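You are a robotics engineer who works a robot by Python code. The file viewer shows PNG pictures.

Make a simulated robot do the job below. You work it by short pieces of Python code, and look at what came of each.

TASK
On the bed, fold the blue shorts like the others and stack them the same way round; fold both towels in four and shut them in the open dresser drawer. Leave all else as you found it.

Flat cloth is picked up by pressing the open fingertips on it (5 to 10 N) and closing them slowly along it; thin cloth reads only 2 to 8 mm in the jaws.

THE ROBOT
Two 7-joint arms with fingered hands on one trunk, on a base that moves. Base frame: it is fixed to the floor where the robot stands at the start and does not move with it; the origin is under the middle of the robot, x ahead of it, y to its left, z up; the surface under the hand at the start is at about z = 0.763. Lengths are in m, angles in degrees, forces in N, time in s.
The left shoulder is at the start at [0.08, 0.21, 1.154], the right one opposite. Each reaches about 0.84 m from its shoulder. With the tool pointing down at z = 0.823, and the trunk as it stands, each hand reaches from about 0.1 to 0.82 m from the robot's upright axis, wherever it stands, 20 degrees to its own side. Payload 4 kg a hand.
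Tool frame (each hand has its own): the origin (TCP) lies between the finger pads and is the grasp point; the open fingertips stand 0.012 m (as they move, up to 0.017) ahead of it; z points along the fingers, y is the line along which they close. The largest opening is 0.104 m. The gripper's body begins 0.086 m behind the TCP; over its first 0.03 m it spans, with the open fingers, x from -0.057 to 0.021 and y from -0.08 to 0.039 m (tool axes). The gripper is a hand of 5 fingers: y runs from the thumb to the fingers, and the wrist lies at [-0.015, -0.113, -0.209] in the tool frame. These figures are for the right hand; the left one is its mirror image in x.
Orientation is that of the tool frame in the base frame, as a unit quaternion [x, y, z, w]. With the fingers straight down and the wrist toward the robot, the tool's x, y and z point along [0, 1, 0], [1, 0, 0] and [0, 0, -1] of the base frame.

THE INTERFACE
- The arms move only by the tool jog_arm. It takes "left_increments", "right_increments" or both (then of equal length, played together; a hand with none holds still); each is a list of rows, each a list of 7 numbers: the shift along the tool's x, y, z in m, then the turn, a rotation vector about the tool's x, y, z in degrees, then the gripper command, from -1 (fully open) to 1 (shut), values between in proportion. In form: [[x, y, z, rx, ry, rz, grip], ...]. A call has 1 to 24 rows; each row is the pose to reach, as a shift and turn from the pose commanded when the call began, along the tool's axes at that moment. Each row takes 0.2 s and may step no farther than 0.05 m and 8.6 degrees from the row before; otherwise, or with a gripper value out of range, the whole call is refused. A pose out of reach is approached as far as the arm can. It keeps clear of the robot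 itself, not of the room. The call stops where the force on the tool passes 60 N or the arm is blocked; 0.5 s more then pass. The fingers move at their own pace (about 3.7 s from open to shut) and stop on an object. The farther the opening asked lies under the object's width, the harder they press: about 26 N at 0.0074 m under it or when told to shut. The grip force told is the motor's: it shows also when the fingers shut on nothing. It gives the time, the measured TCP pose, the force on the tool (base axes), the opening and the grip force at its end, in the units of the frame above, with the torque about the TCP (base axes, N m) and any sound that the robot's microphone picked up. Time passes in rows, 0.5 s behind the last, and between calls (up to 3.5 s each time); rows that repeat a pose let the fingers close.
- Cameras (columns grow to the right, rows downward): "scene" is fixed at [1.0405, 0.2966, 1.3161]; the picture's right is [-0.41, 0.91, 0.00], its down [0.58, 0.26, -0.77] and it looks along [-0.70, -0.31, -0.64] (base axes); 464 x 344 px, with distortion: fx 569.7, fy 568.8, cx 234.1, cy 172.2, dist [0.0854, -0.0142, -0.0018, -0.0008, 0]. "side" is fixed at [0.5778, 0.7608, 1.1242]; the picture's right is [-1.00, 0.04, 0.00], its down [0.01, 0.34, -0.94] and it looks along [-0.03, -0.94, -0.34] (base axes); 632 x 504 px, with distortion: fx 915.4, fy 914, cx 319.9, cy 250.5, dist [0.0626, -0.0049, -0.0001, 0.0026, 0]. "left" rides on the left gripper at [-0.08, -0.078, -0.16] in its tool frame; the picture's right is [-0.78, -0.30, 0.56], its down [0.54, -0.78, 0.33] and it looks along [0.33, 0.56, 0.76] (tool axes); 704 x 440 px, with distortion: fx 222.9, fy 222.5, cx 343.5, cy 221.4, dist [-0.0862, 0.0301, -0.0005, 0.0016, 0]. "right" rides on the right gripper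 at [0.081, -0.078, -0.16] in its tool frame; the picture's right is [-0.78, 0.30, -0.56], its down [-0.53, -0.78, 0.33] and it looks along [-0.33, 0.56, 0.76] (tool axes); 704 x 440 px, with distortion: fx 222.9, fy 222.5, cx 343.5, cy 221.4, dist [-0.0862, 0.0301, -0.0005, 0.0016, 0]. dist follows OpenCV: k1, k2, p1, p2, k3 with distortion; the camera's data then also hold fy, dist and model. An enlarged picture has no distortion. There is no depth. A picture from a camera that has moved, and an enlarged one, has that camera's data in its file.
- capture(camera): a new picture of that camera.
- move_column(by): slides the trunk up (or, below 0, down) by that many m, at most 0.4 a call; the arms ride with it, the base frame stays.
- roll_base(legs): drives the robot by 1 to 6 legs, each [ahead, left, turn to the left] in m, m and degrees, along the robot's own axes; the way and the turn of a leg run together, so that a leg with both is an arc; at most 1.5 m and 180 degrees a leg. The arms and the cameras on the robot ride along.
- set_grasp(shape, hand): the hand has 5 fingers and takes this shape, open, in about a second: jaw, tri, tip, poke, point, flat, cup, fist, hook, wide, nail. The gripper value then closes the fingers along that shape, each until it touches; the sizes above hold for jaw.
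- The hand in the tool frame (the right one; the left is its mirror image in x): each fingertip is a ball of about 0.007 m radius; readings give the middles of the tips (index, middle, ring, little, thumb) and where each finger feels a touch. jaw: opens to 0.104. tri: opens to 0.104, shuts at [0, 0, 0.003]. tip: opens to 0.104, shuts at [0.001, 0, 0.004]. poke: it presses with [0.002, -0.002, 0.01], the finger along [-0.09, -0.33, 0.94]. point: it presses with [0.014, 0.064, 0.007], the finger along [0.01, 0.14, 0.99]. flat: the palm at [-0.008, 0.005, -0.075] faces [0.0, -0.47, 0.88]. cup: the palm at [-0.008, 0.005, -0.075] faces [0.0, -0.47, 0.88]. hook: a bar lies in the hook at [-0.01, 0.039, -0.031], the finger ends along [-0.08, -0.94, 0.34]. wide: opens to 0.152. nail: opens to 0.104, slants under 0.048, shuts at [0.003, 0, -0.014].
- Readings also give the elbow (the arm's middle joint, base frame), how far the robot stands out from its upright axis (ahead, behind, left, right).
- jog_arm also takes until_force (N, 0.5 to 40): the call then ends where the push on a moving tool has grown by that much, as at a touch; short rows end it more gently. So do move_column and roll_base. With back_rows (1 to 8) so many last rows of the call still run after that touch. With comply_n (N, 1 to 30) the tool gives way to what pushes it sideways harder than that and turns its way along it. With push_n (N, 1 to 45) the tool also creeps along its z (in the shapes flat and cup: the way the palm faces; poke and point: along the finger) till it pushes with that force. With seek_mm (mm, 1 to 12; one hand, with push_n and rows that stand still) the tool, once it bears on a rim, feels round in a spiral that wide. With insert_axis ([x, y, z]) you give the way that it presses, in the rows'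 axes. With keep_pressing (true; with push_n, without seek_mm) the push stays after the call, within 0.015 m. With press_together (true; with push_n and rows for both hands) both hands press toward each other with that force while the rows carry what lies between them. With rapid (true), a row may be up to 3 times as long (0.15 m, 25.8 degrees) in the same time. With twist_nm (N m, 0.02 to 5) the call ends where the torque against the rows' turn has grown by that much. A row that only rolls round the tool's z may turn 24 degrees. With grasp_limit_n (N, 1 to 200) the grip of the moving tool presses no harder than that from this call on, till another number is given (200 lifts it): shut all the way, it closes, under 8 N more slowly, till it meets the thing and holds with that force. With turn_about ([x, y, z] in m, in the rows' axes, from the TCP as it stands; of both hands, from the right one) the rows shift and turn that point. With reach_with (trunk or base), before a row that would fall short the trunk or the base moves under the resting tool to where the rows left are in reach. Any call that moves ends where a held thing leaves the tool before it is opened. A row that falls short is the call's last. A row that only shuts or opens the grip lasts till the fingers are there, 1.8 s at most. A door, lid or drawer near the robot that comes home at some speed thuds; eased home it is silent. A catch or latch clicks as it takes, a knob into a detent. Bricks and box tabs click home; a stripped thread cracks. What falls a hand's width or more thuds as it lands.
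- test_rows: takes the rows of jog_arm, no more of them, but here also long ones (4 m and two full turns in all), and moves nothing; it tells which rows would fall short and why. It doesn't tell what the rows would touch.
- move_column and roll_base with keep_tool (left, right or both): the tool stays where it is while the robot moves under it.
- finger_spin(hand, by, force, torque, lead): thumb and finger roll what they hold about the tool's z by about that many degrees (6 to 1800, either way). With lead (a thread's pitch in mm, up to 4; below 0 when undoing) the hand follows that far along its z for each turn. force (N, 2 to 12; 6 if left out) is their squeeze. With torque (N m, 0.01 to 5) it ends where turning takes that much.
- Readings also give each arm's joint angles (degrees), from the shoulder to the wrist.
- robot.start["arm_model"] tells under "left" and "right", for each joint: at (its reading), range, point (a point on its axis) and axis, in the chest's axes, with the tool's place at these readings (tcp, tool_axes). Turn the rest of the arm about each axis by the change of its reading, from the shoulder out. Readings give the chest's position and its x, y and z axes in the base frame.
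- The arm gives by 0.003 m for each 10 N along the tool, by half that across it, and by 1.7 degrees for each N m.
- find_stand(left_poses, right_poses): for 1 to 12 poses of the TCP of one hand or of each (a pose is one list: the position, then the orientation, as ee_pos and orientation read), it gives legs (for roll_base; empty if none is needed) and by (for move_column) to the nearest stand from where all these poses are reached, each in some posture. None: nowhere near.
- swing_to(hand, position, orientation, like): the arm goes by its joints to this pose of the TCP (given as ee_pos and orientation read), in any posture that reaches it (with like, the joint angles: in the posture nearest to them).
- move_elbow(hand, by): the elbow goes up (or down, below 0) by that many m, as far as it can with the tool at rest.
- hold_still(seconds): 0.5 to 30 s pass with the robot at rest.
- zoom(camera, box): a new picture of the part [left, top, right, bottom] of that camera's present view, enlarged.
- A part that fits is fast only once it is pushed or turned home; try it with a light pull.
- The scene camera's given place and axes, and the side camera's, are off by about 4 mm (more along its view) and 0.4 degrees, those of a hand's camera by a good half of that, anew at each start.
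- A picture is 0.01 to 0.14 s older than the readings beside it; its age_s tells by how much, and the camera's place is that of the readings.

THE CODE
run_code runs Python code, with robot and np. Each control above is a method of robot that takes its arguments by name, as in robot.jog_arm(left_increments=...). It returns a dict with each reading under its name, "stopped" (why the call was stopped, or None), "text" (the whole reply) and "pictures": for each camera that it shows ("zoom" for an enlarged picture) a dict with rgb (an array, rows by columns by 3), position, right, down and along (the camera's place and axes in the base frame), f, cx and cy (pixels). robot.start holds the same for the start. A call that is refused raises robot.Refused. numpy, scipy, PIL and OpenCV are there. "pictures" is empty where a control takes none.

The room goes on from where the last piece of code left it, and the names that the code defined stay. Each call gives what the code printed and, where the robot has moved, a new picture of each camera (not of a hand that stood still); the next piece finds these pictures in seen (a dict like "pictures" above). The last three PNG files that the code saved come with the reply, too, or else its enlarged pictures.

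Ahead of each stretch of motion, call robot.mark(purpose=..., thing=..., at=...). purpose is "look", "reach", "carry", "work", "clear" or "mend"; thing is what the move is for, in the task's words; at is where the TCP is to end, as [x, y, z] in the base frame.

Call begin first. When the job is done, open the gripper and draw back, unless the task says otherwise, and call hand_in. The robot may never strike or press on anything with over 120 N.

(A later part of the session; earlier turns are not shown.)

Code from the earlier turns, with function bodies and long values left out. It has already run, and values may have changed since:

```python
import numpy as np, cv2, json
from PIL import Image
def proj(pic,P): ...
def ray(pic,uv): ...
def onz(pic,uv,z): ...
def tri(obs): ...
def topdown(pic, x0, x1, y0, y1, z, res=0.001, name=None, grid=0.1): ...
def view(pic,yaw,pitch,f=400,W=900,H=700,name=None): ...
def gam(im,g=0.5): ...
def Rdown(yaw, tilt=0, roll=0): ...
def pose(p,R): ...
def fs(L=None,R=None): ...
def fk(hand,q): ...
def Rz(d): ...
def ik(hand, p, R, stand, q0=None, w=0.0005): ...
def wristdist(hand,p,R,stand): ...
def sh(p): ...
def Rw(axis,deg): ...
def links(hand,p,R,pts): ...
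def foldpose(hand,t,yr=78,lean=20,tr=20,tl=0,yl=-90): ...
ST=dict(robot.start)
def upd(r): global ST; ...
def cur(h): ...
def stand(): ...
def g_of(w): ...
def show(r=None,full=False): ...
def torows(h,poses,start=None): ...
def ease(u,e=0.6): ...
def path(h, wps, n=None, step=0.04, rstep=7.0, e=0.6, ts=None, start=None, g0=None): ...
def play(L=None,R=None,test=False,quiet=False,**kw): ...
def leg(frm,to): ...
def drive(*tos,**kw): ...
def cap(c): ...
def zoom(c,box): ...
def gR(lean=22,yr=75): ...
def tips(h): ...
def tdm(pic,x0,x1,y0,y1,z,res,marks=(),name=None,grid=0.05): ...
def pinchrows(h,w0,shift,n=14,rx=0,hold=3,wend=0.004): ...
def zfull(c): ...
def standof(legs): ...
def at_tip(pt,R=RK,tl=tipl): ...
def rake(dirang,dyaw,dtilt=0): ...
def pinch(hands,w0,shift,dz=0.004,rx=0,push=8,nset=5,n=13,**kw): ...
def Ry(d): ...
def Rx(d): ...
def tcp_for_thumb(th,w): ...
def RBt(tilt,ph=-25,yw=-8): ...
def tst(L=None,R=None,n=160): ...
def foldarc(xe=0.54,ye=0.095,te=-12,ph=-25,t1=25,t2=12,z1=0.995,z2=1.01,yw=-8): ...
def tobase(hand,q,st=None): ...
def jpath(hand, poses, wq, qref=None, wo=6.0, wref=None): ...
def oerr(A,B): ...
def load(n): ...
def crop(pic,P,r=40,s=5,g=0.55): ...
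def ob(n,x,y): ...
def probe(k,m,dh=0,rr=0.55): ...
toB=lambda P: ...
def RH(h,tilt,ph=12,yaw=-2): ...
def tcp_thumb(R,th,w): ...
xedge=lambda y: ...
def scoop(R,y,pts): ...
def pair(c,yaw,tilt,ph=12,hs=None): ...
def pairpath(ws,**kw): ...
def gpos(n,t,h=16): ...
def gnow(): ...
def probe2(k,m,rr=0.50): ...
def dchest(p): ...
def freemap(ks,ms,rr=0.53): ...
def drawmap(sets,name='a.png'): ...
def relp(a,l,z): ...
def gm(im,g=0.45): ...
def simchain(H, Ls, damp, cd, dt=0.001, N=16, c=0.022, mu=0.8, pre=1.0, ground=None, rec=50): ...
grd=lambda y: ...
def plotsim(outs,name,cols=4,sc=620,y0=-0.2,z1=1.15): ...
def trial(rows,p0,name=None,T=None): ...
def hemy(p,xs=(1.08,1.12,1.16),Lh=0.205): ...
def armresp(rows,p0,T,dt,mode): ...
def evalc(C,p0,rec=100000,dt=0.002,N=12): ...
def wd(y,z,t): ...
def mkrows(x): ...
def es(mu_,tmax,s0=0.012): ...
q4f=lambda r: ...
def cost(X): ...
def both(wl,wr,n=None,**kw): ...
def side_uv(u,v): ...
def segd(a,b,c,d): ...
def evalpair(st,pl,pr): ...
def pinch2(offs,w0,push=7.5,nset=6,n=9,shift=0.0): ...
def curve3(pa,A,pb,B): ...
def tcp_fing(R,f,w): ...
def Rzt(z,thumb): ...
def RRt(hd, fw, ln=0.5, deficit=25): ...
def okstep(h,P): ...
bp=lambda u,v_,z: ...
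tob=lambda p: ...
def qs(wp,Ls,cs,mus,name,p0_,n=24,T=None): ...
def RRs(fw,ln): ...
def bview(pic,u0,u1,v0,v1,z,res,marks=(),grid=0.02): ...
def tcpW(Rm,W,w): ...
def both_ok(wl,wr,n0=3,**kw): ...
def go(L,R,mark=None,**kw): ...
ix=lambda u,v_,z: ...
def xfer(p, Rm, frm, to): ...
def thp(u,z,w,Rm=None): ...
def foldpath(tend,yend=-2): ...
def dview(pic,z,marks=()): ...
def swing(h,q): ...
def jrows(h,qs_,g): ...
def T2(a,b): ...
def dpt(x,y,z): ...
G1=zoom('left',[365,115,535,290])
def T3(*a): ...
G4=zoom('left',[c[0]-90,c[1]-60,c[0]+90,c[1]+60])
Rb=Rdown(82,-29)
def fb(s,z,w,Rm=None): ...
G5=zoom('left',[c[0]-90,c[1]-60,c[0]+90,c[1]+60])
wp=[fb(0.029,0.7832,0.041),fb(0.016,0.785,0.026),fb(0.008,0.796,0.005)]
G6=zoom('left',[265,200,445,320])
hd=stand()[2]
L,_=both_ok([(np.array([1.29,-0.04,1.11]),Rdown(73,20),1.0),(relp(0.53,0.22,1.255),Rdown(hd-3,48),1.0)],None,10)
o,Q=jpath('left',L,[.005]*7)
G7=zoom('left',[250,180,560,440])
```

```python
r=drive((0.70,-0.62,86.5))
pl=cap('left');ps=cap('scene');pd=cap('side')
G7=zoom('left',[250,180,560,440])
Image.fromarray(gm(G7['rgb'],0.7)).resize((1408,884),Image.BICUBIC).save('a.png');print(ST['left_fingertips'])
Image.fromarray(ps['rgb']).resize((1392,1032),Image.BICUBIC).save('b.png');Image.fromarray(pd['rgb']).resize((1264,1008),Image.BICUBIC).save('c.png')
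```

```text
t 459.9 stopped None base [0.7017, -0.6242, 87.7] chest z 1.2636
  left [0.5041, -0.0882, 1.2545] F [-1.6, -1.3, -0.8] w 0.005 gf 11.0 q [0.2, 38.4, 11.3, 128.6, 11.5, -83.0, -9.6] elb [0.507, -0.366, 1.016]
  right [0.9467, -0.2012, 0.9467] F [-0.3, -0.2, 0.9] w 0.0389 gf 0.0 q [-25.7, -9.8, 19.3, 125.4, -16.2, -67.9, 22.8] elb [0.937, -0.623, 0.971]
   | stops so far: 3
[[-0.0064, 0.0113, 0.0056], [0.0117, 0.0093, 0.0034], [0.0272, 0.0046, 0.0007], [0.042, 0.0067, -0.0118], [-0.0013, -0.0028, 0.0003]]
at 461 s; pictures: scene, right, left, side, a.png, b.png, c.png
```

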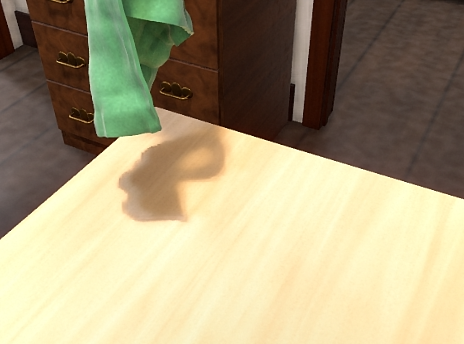

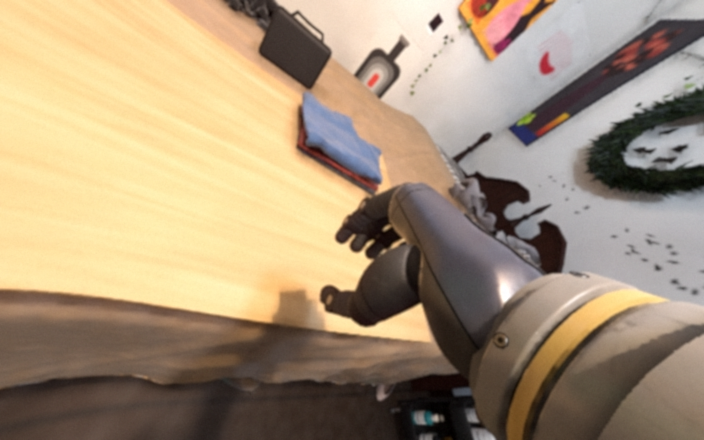

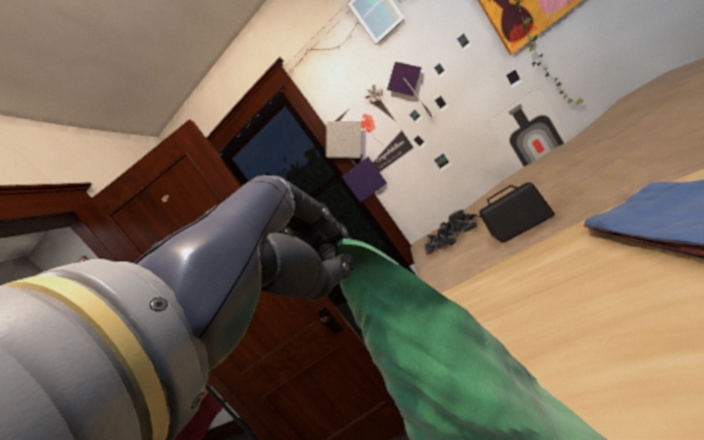

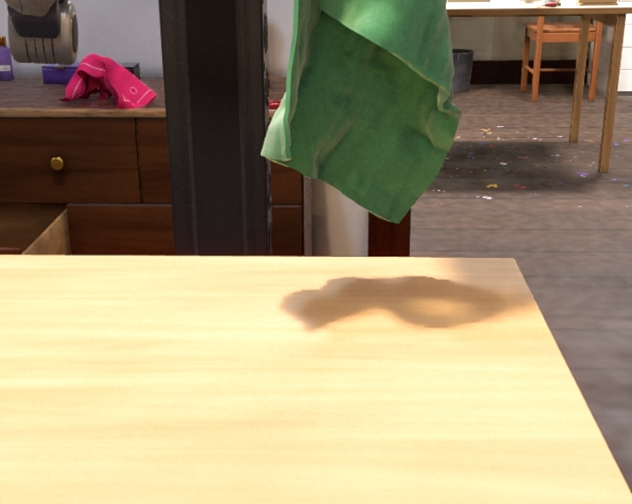

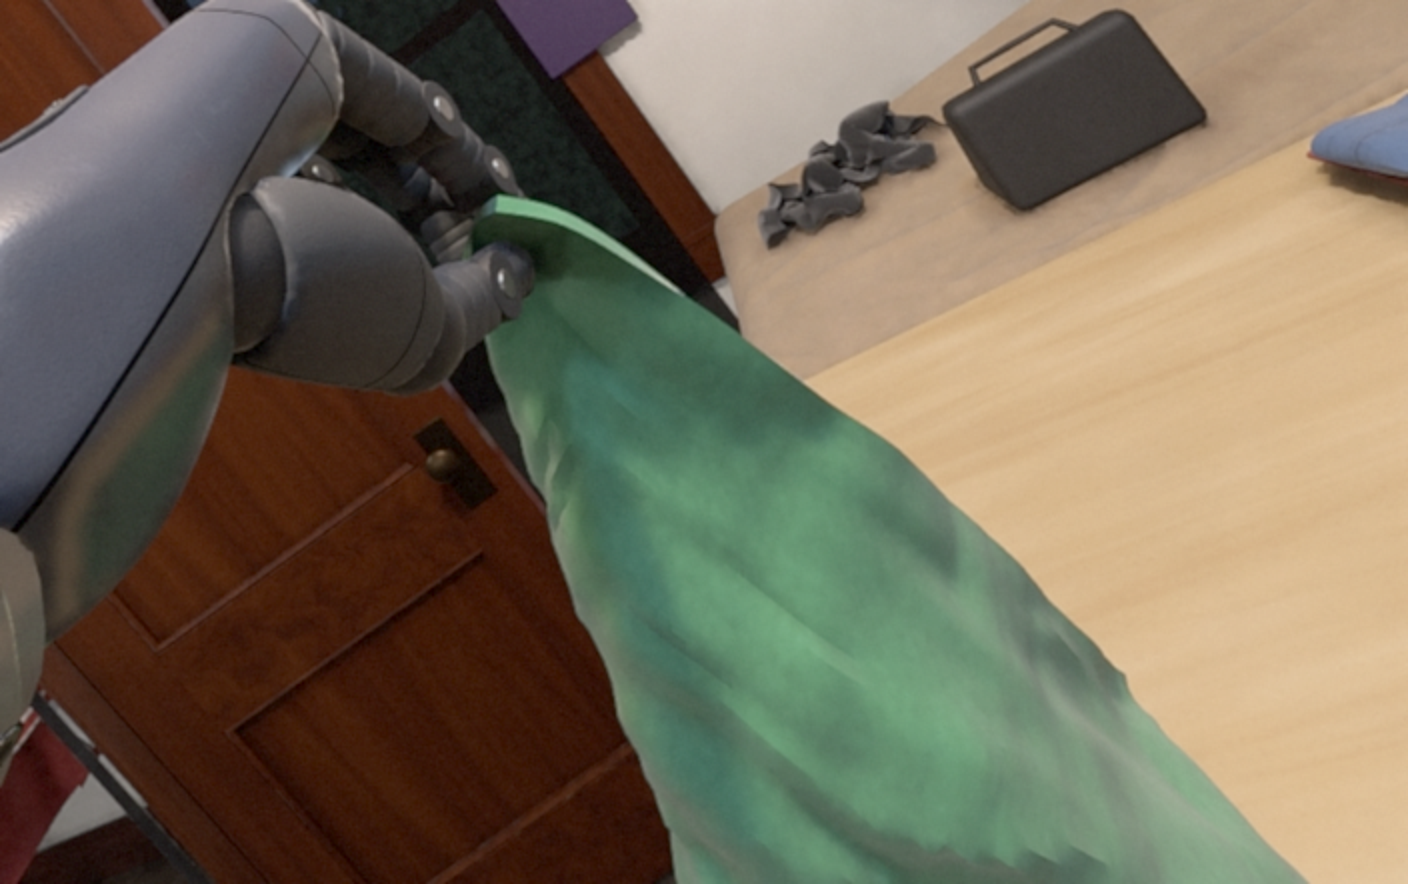

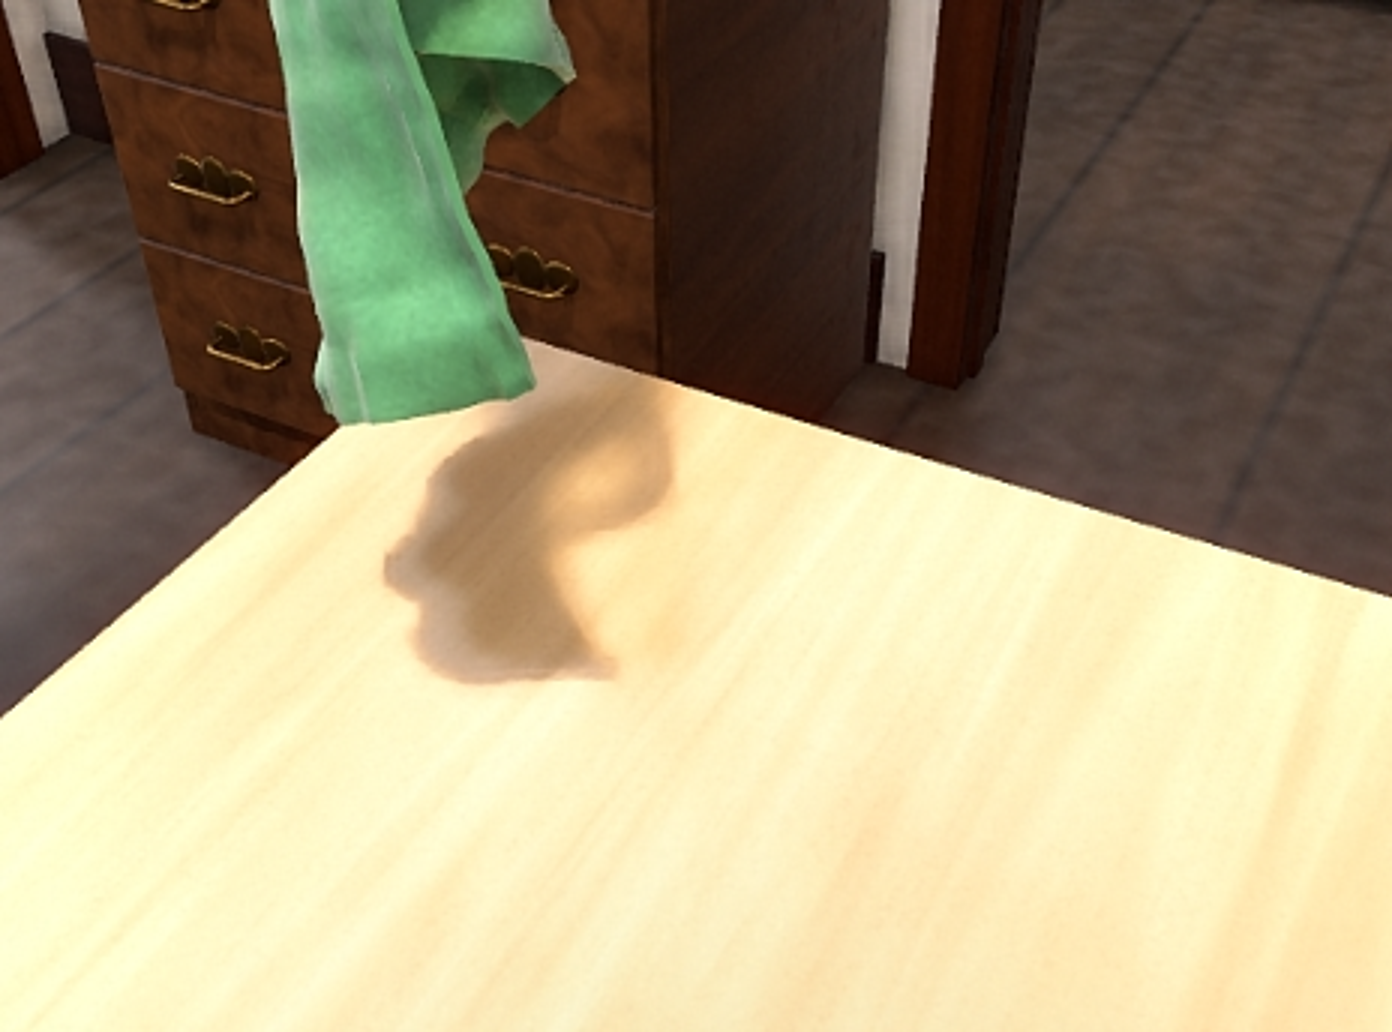

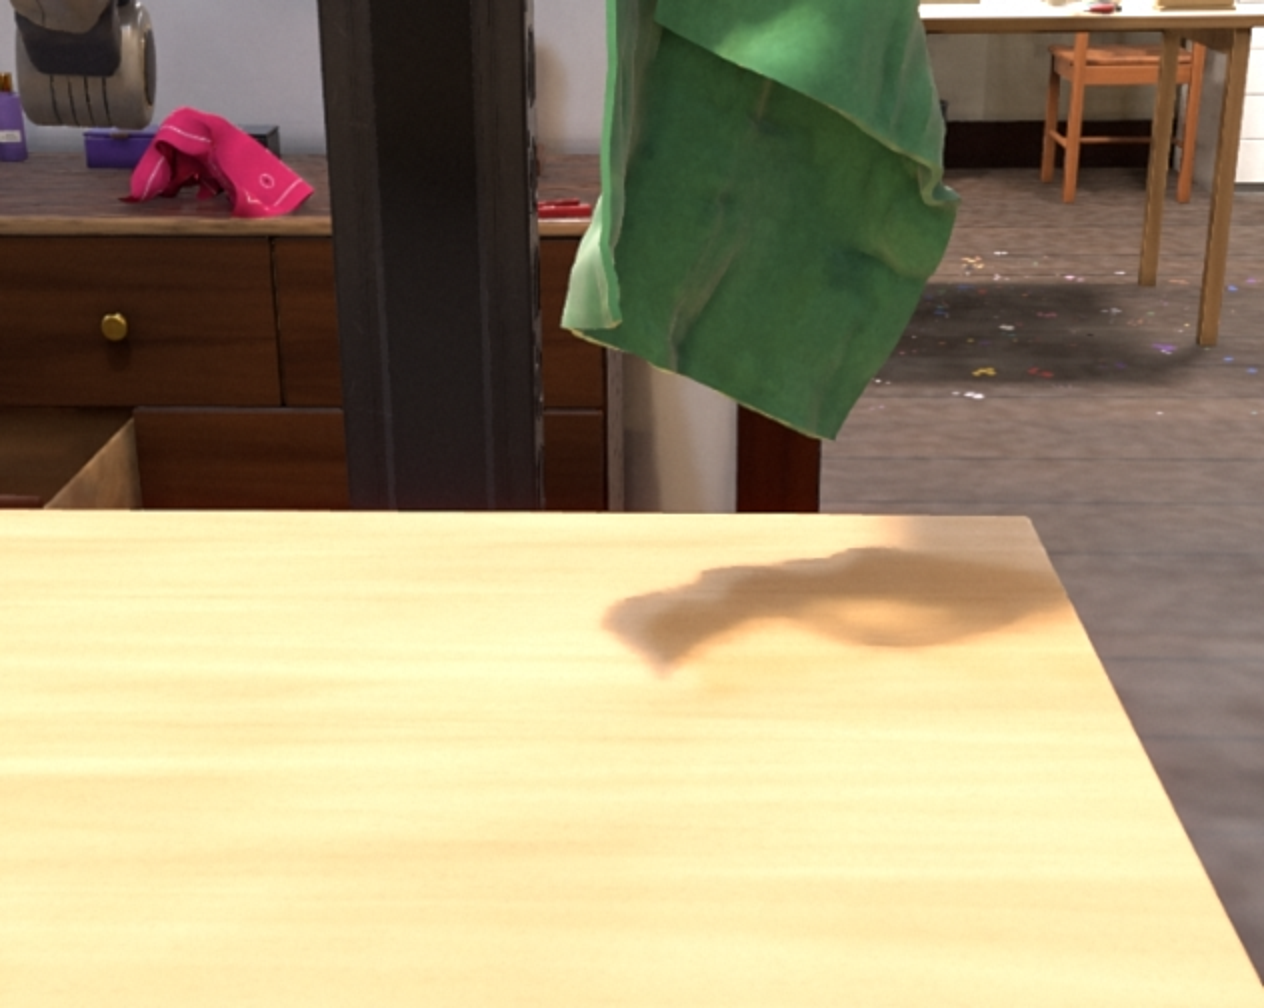

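```python
def SS(a,b,sa=3,sb=2):
    p,r=tri([(ps,(np.array(a)+.5)/sa-.5),(pd,(np.array(b)+.5)/sb-.5)]);return p.round(3),r
print('C',SS((535,390),(621,323)));print('D',SS((465,195),(833,438)));print('bend',SS((345,425),(562,326)))
print('A?',SS((418,52),(657,22)))
Zs=zoom('scene',[60,0,230,150]);Zd=zoom('side',[230,0,490,240])
Image.fromarray(Zs['rgb']).resize((928,688),Image.BICUBIC).save('a.png');Image.fromarray(Zd['rgb']).resize((1264,1008),Image.BICUBIC).save('b.png')
st=stand()
q0=np.array(ST['left_joint angles'])
for (a,l,z) in [(0.53,0.12,1.22),(0.50,0.08,1.22)]:
  for yw,tl in [(-60,45),(-75,45),(-90,45),(-75,30),(-90,60)]:
    q,e,eo,pts=ik('left',relp(a,l,z),Rdown(st[2]+yw,tl),st,q0=q0);print(a,l,yw,tl,q.round(0),round(e,4),round(eo,1),pts[3].round(2))
def RS(hz,pitch=0):
    z=Rz(hz)@np.array([np.cos(np.radians(pitch)),0,np.sin(np.radians(pitch))]);return Rzt(z,Rz(hz+90)@np.array([1.,0,0]))
q0=np.array(ST['right_joint angles'])
for hz in (60,80,100):
  for pt in (0,-15):
    q,e,eo,pts=ik('right',relp(0.54,0.02,0.885),RS(st[2]+hz,pt),st,q0=q0);print(hz,pt,q.round(0),round(e,4),round(eo,1),pts[3].round(2))
```

```text
C (array([0.562, 0.01 , 0.93 ]), array([0.0047, 0.0047]))
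D (array([ 0.438, -0.096,  0.882]), array([0.0364, 0.0364]))
bend (array([ 0.588, -0.064,  0.909]), array([0.0056, 0.0056]))
A? (array([ 0.544, -0.039,  1.05 ]), array([0.0021, 0.0021]))
0.53 0.12 -60 45 [   2.   48.   22.   96.   65. -101.  -41.] 0.0 0.0 [ 0.5  -0.33  1.05]
0.53 0.12 -75 45 [   6.   54.   20.   81.   74. -108.  -49.] 0.0 0.0 [ 0.49 -0.31  1.07]
0.53 0.12 -90 45 [   9.   62.   15.   64.   82. -115.  -56.] 0.0 0.0 [ 0.47 -0.28  1.11]
0.53 0.12 -75 30 [   8.   61.   11.   79.   67. -113.  -44.] 0.0 0.0 [ 0.47 -0.28  1.1 ]
0.53 0.12 -90 60 [   8.   55.   18.   63.   92. -110.  -59.] 0.0 0.0 [ 0.48 -0.3   1.08]
0.5 0.08 -60 45 [ -2.  43.  19. 106.  64. -97. -35.] 0.0 0.0 [ 0.52 -0.35  1.03]
0.5 0.08 -75 45 [  -0.   50.   20.   91.   73. -106.  -43.] 0.0 0.0 [ 0.51 -0.32  1.06]
0.5 0.08 -90 45 [   3.   56.   16.   76.   82. -113.  -50.] 0.0 0.0 [ 0.5  -0.3   1.08]
0.5 0.08 -75 30 [   2.   58.   12.   89.   65. -114.  -38.] 0.0 0.0 [ 0.5  -0.29  1.09]
0.5 0.08 -90 60 [   0.   50.   23.   75.   90. -108.  -54.] 0.0 0.0 [ 0.51 -0.32  1.06]
60 0 [-30.   3.   9.  65.  -3.  22.  92.] 0.0 0.0 [ 0.92 -0.56  0.96]
60 -15 [-67.   1.  45.  78.   5.  -1.  74.] 0.0 0.0 [ 0.92 -0.57  0.96]
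80 0 [-44.  13.  50.  58. 101. -48. -32.] 0.0 0.0 [ 0.87 -0.52  0.97]
80 -15 [-34.   9.  30.  71.  81. -36. -12.] 0.0 0.0 [ 0.89 -0.54  0.96]
100 0 [-23.  30.  51.  39.  71. -76. -29.] 0.0 0.0 [ 0.85 -0.43  1.  ]
100 -15 [-26.  25.  43.  55.  65. -69. -21.] 0.0 0.0 [ 0.86 -0.46  0.99]
at 465 s; pictures: a.png, b.png
```

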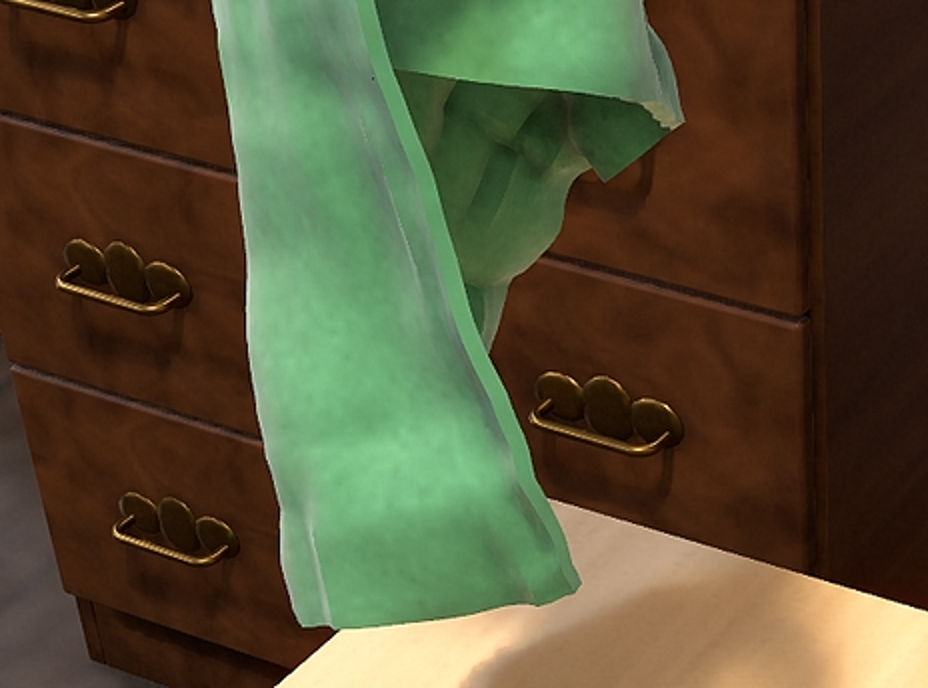

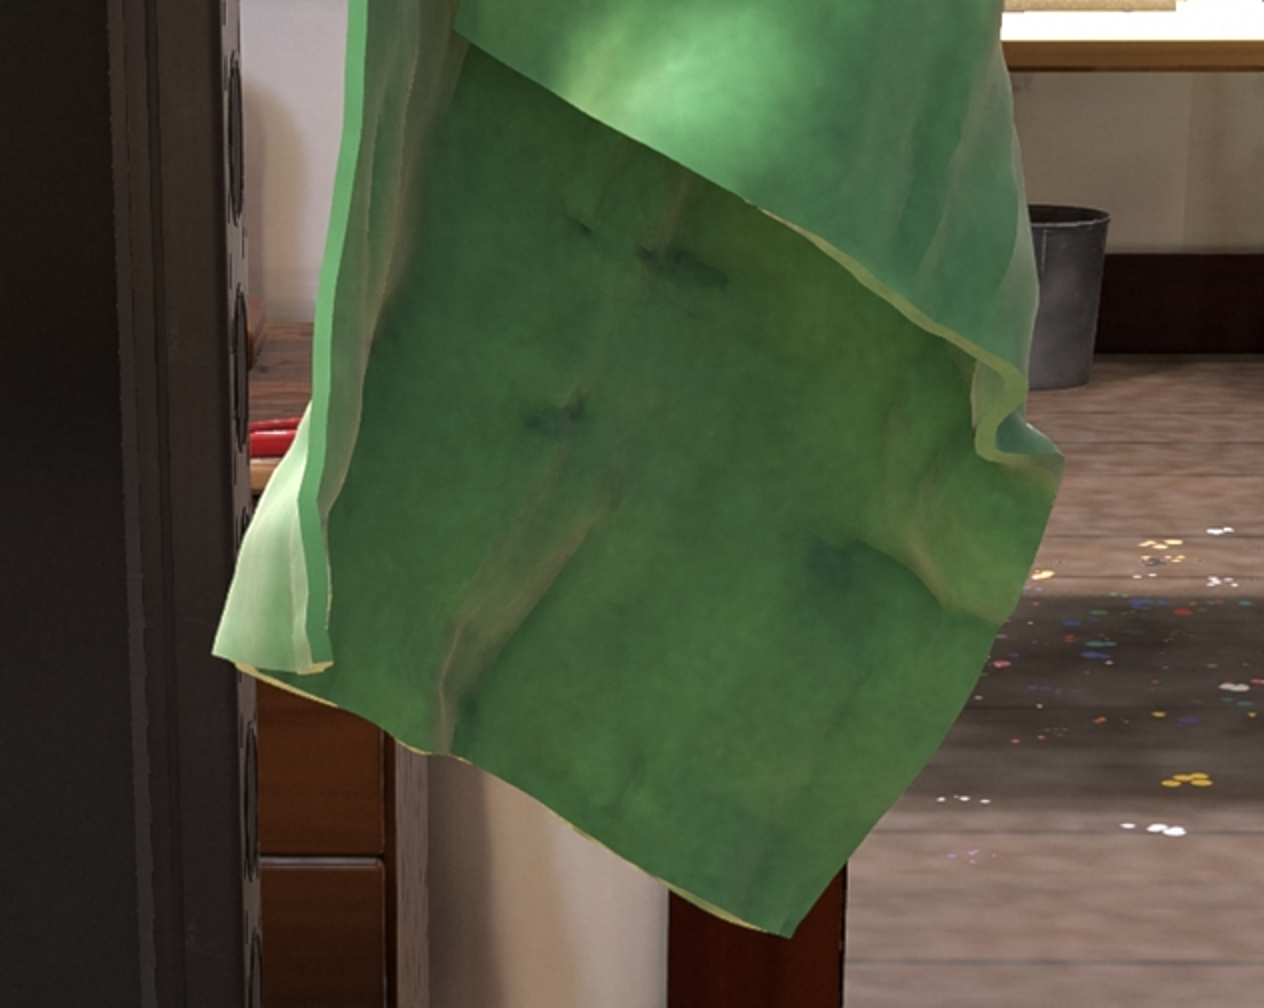

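```python
st=stand()
wl=[(relp(0.51,0.20,1.235),Rdown(st[2]-75,45),1.0)]
wr=[(relp(0.49,-0.04,0.935),RS(st[2]+88,-8),g_of(0.06))]
L,R=both_ok(wl,wr,14);print(len(L))
print(tst(L,R,300))
for h,P in (('left',L),('right',R)):
    o,Q=jpath(h,P,[.005]*7);print(Q.round(0)[::3],Q[-1].round(0))
```

```text
14
every row is in reach
[[   2.   39.   12.  128.   16.  -84.  -11.]
 [   8.   41.   18.  123.   38.  -88.  -21.]
 [  13.   46.   22.  109.   60.  -98.  -32.]
 [  16.   52.   22.   93.   73. -108.  -40.]
 [  17.   57.   20.   80.   80. -115.  -46.]] [  19.   58.   17.   78.   83. -115.  -47.]
[[-25.  -9.  20. 125. -12. -68.  22.]
 [-22.  -8.  24. 122.   8. -66.  19.]
 [-19.  -5.  27. 113.  35. -61.  13.]
 [-18.  -2.  28.  98.  63. -58.   3.]
 [-19.   2.  27.  84.  82. -58.  -6.]] [-19.   3.  27.  81.  85. -58.  -9.]
at 469 s; pictures: scene, side
```

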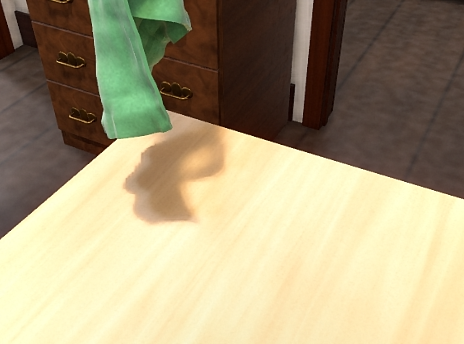

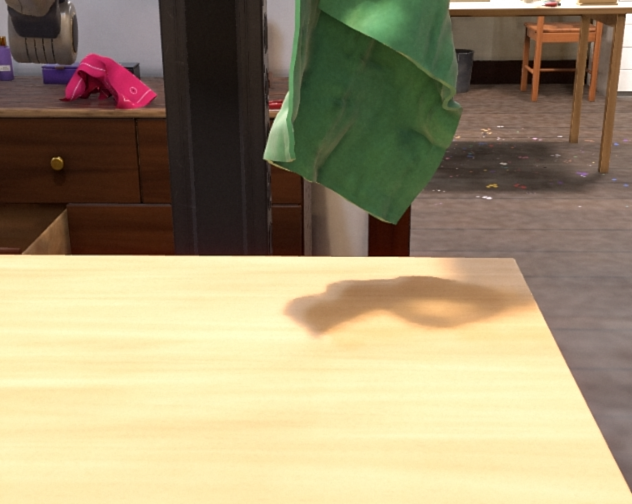

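```python
wl=[(relp(0.50,0.175,1.235),Rdown(st[2]-72,45),1.0)]
wr=[(relp(0.485,-0.055,0.93),RS(st[2]+88,-8),g_of(0.06))]
L,R=both_ok(wl,wr,18)
r=go(L,R,('reach','green towel',relp(0.49,0.08,0.925)),grasp_limit_n=13)
print(ST['left_fingertips'])
```

```text
t 475.3 stopped None base [0.7014, -0.6243, 87.7] chest z 1.2635
  left [0.5456, -0.118, 1.2349] F [-1.0, -2.3, -0.5] w 0.004 gf 12.8 q [26.1, 52.3, 2.3, 86.6, 90.6, -103.3, -41.6] elb [0.406, -0.331, 1.064]
  right [0.7744, -0.1421, 0.9308] F [2.0, -1.6, -0.6] w 0.0605 gf 0.1 q [-16.8, 1.8, 27.2, 81.1, 86.3, -60.7, -9.9] elb [0.908, -0.566, 0.963]
   | left joints allow a turn about the tool's z of: [100.0, -190.0]
   | right joints allow a turn about the tool's z of: [170.0, -90.0]
   | stops so far: 3
[[-0.0064, 0.0113, 0.0056], [0.0112, 0.0076, 0.0018], [0.0272, 0.0046, 0.0007], [0.0415, 0.0061, -0.0115], [-0.0013, -0.0028, 0.0003]]
at 475 s; pictures: scene, right, left, side
```

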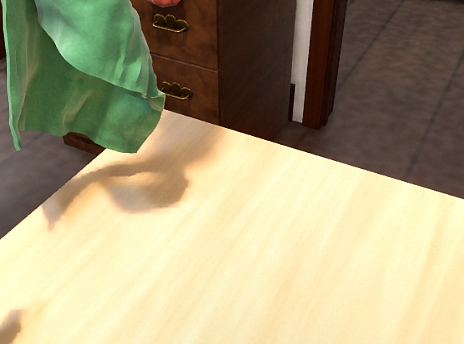

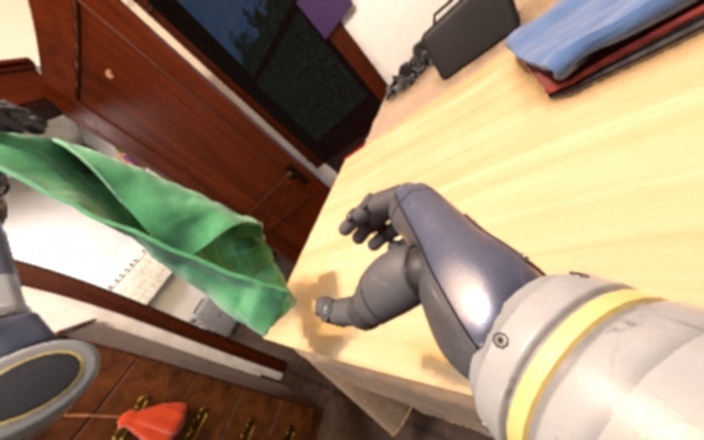

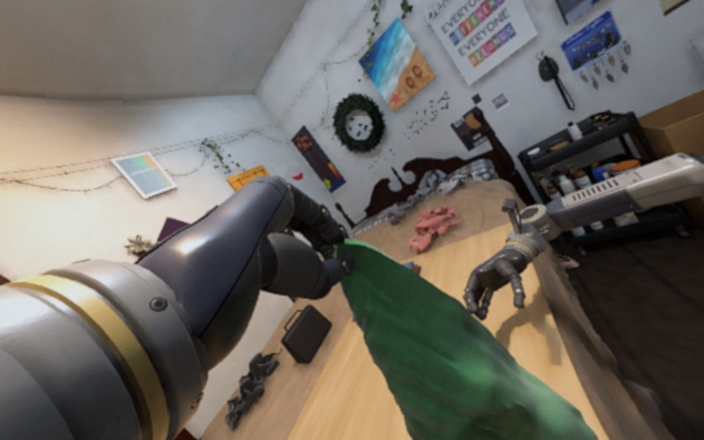

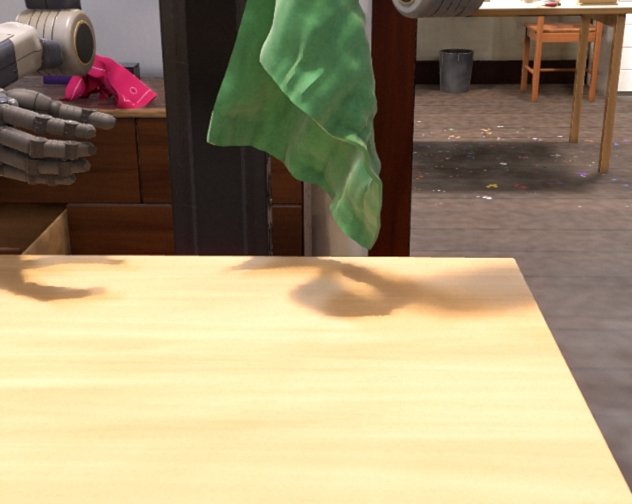

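```python
def green(im):
    a=im.astype(int);return (a[...,1]>a[...,0]+12)&(a[...,1]>a[...,2]+8)
for i in range(5):
    p=cap('side');m=green(p['rgb'])[60:260,150:420];ys,xs=np.nonzero(m);j=np.argmin(xs-0.3*ys)
    q=cap('scene');m=green(q['rgb'])[100:200,0:60];y2,x2=np.nonzero(m);k=np.argmax(y2)
    print(xs[j]+150,ys[j]+60,x2[k],y2[k]+100)
ps=cap('scene');pd=cap('side');pr=cap('right')
Zs=zoom('scene',[0,40,180,180]);Zd=zoom('side',[170,40,410,260]);Zr=zoom('right',[130,190,370,360])
Image.fromarray(Zs['rgb']).resize((928,688),Image.BICUBIC).save('a.png');Image.fromarray(Zd['rgb']).resize((1264,1008),Image.BICUBIC).save('b.png');Image.fromarray(Zr['rgb']).resize((1408,884),Image.BICUBIC).save('c.png')
```

```text
209 141 17 149
209 141 17 149
209 141 17 149
209 141 17 149
209 141 17 149
at 478 s; pictures: a.png, b.png, c.png
```

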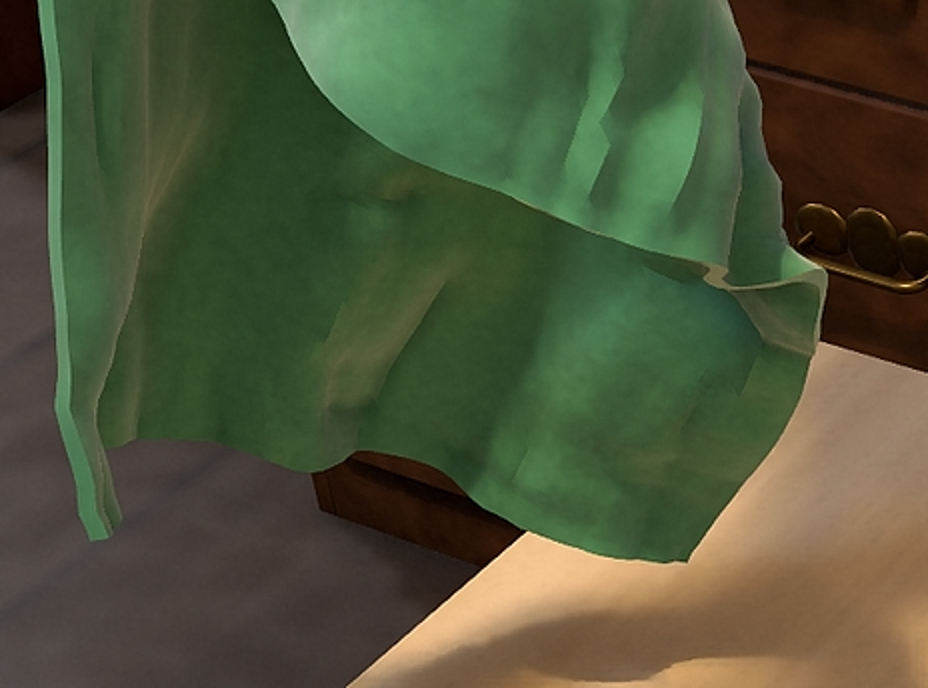

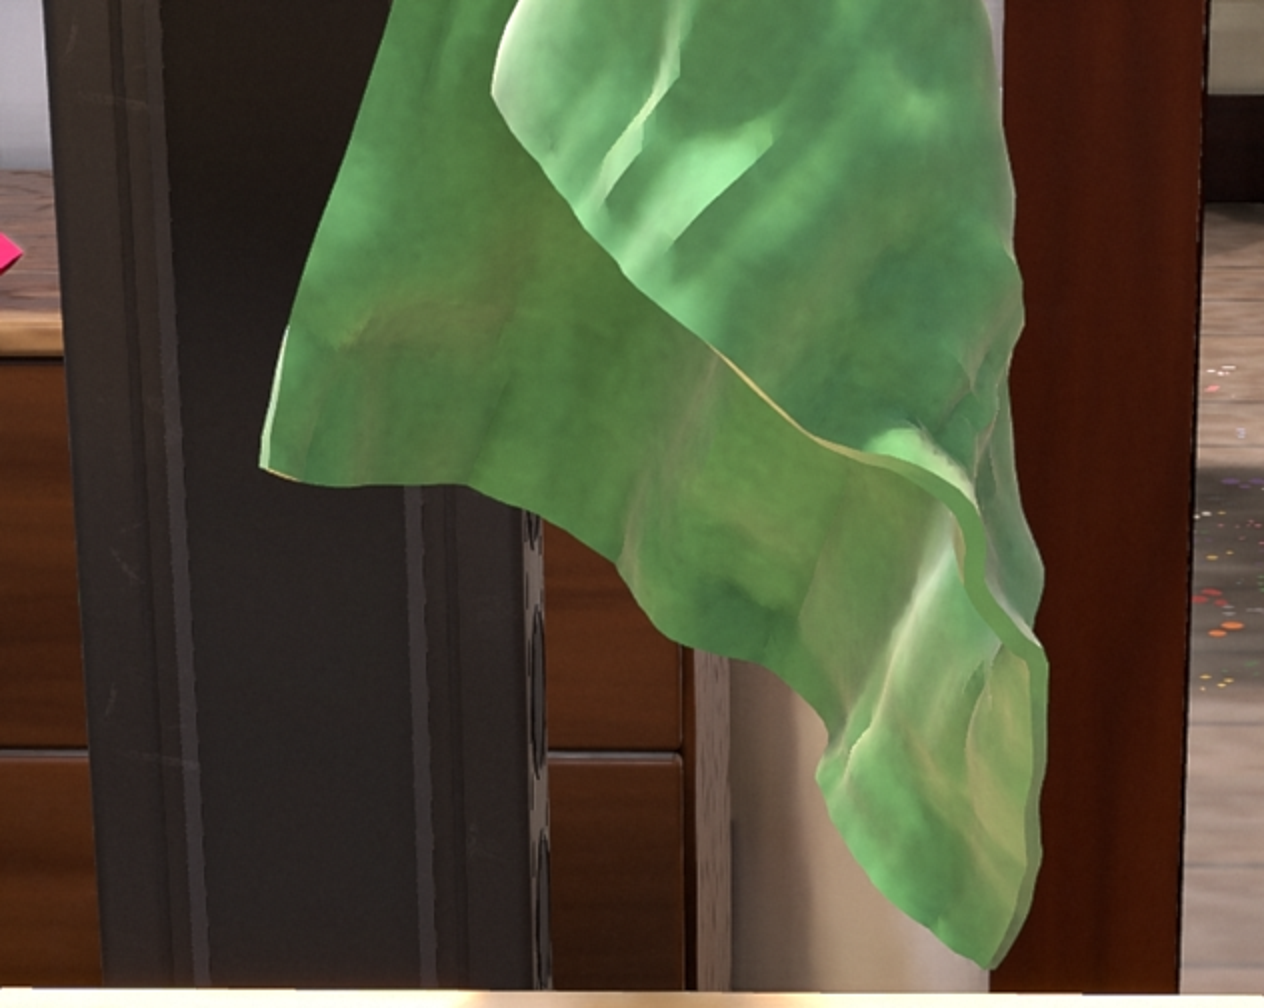

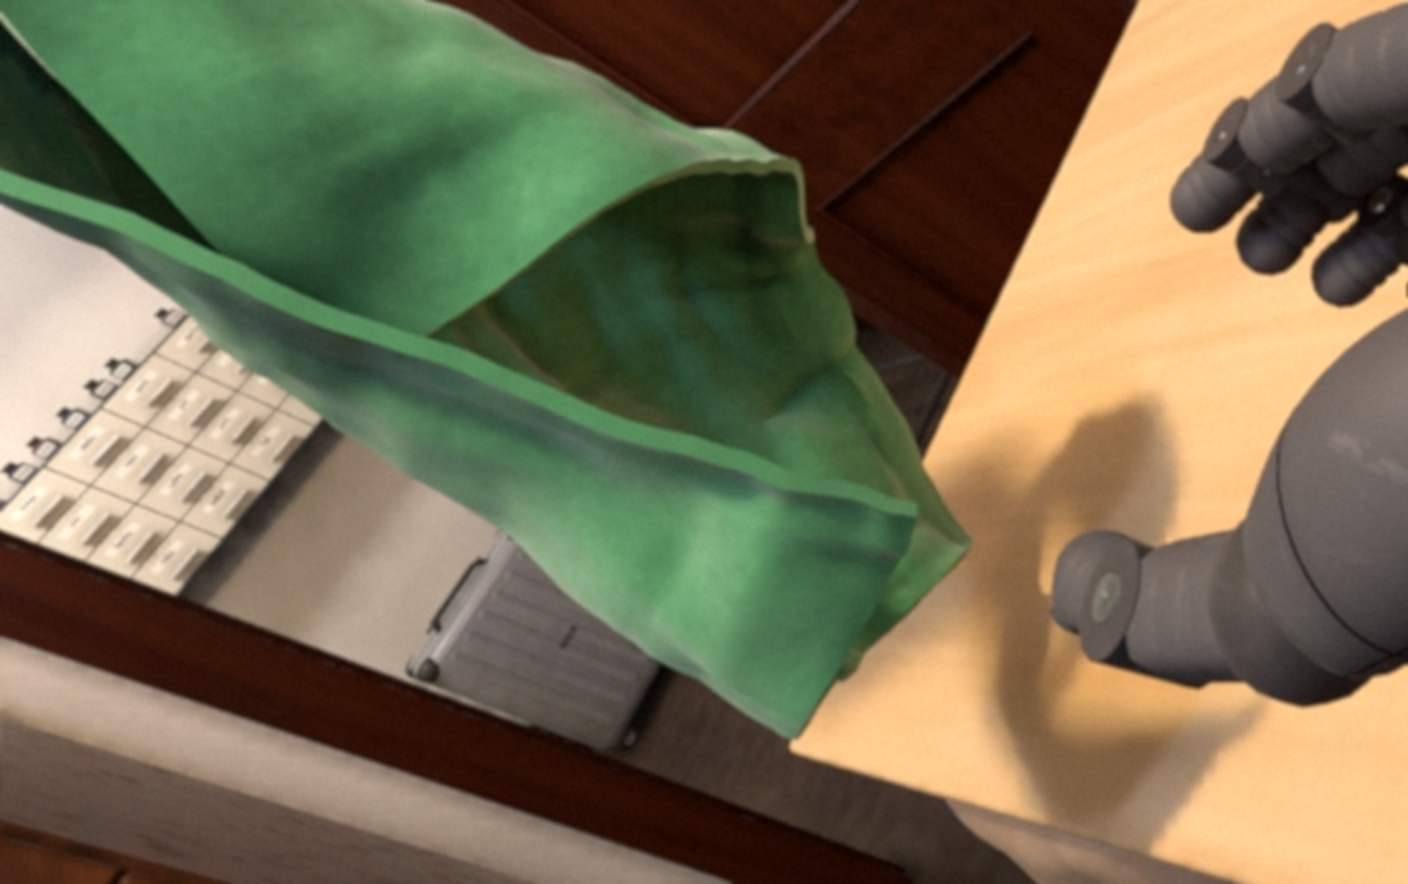

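```python
print('C',T3((Zs,(97,540),2),(Zd,(263,467),2)),T3((Zr,(914,510),2),(Zd,(263,467),2)),T3((Zr,(914,510),2),(Zd,(263,467),2),(Zs,(97,540),2)))
def curve3b(pa,A,pb,B,t0=0.05,t1=1.2):
    B=np.array(B,float);s=np.linspace(0,len(B)-1,300);Bd=np.stack([np.interp(s,np.arange(len(B)),B[:,k]) for k in (0,1)],1);out=[]
    for a in A:
        d=ray(pa,a)[0];ts=np.arange(t0,t1,0.0005);P=pa['position']+ts[:,None]*d;uv=proj(pb,P)
        D=np.linalg.norm(uv[:,None]-Bd[None],axis=2).min(1);i=D.argmin();out.append((*P[i],D[i]))
    return np.round(out,3)
Er=np.array([(914,510),(850,492),(790,480),(700,445),(600,420),(480,370),(330,322),(200,258),(0,182)])/2
print(curve3b(Zd,np.array([(263,467),(272,400),(287,328),(310,250),(345,150),(390,10)])/2,Zr,Er,0.7,1.1))
Br=np.array([(914,515),(900,560),(875,615),(845,665),(820,705),(795,737)])/2
print(curve3b(Zd,np.array([(263,467),(300,480),(350,487),(400,486),(440,485)])/2,Zr,Br,0.7,1.1))
print('D',T3((Zs,(688,562),2),(Zd,(990,968),2),(Zr,(968,543),2)))
print(cur('left')[0],cur('right'),tips('right'))
print(proj(Zd,tips('right')[0])*2,proj(pd,tips('right')))
```

```text
C (array([ 0.657, -0.147,  0.914]), array([0.0008, 0.0008])) (array([ 0.658, -0.15 ,  0.912]), array([0.0014, 0.0014])) (array([ 0.657, -0.149,  0.912]), array([0.0014, 0.0016, 0.0008]))
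[[ 0.657 -0.149  0.914  0.439]
 [ 0.655 -0.152  0.928  0.302]
 [ 0.651 -0.155  0.943  0.463]
 [ 0.646 -0.155  0.96   0.271]
 [ 0.637 -0.158  0.981  0.786]
 [ 0.627 -0.158  1.011  0.448]]
[[ 0.659 -0.167  0.91   0.238]
 [ 0.651 -0.169  0.906  0.227]
 [ 0.64  -0.178  0.902  0.146]
 [ 0.629 -0.19   0.9    0.135]
 [ 0.621 -0.197  0.898  0.2  ]]
D (array([ 0.499, -0.099,  0.81 ]), array([0.0023, 0.0027, 0.0025]))
[ 0.5456 -0.118   1.2349] (array([ 0.7744, -0.1421,  0.9308]), array([[-0.13529848,  0.07482129, -0.98797576],
       [ 0.00649759,  0.99719018,  0.0746293 ],
       [ 0.99078358,  0.00367777, -0.13540447]])) [[ 0.77168636 -0.10571364  0.93594383]
 [ 0.77492194 -0.10509286  0.9193244 ]
 [ 0.78179785 -0.10555083  0.90361287]
 [ 0.79520074 -0.10430265  0.89069913]
 [ 0.76869474 -0.17877345  0.93005955]]
[[-311.73631682  414.08503784]] [[ 83.78533006 130.27991841]
 [ 81.79844116 147.59712437]
 [ 76.13482831 163.53217444]
 [ 62.99211176 176.97452278]
 [101.98650793 120.60447087]]
at 478 s; pictures: none, as the robot has not moved
```

```python
Rc_=RS(204,12);Pg=np.array([0.6395,-0.166,0.931]);PT=Pg-Rc_[:,2]*0.003
q,e,eo,pts=ik('right',PT,Rc_,stand(),q0=np.array(ST['right_joint angles']));print(q.round(0),e,eo,pts[3].round(2),pts[5].round(2))
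out=np.array([np.cos(np.radians(42)),np.sin(np.radians(42)),-0.1])
wp=[(PT+out*0.055,RS(198,8),g_of(0.052)),(PT,Rc_,g_of(0.04)),(PT,Rc_,g_of(0.004)),(PT,Rc_,1.0)]
R=path('right',wp,n=19,ts=[6,11,17,19],e=0.0);print(okstep('right',R))
r=go(None,R,('reach','green towel'),grasp_limit_n=13)
print(ST['right_fingertips'])
Zr=zoom('right',[230,180,450,340]);Zd=zoom('side',[110,20,410,260])
Image.fromarray(Zd['rgb']).resize((1264,1008),Image.BICUBIC).save('b.png');Image.fromarray(Zr['rgb']).resize((1408,884),Image.BICUBIC).save('c.png')
```

```text
[-22.  22.  24.  45.  96. -81. -20.] 5.510832348703401e-07 0.0002339774285439605 [ 0.88 -0.47  0.98] [ 0.87 -0.19  0.87]
True
t 483.8 stopped None base [0.7014, -0.6243, 87.7] chest z 1.2635
  left [0.5454, -0.118, 1.2349] F [0.1, 0.6, 0.6] w 0.004 gf 12.9 q [26.1, 52.2, 2.4, 86.7, 90.6, -103.3, -41.6] elb [0.406, -0.331, 1.064]
  right [0.6418, -0.1646, 0.9295] F [0.3, -1.2, 0.3] w 0.0115 gf 12.9 q [-22.1, 21.5, 23.4, 45.7, 95.9, -80.3, -19.6] elb [0.877, -0.471, 0.978]
   | left_mean force: [0.13, 0.63, 0.64]
   | right_mean force: [0.29, -1.19, 0.32]
   | right joints allow a turn about the tool's z of: [120.0, -30.0]
   | stops so far: 3
[[0.0063, 0.007, 0.0033], [-0.0107, 0.0112, 0.0021], [-0.0279, 0.0071, 0.0005], [-0.0414, 0.0083, -0.012], [0.0002, -0.0071, 0.0002]]
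at 484 s; pictures: scene, right, side, b.png, c.png
```

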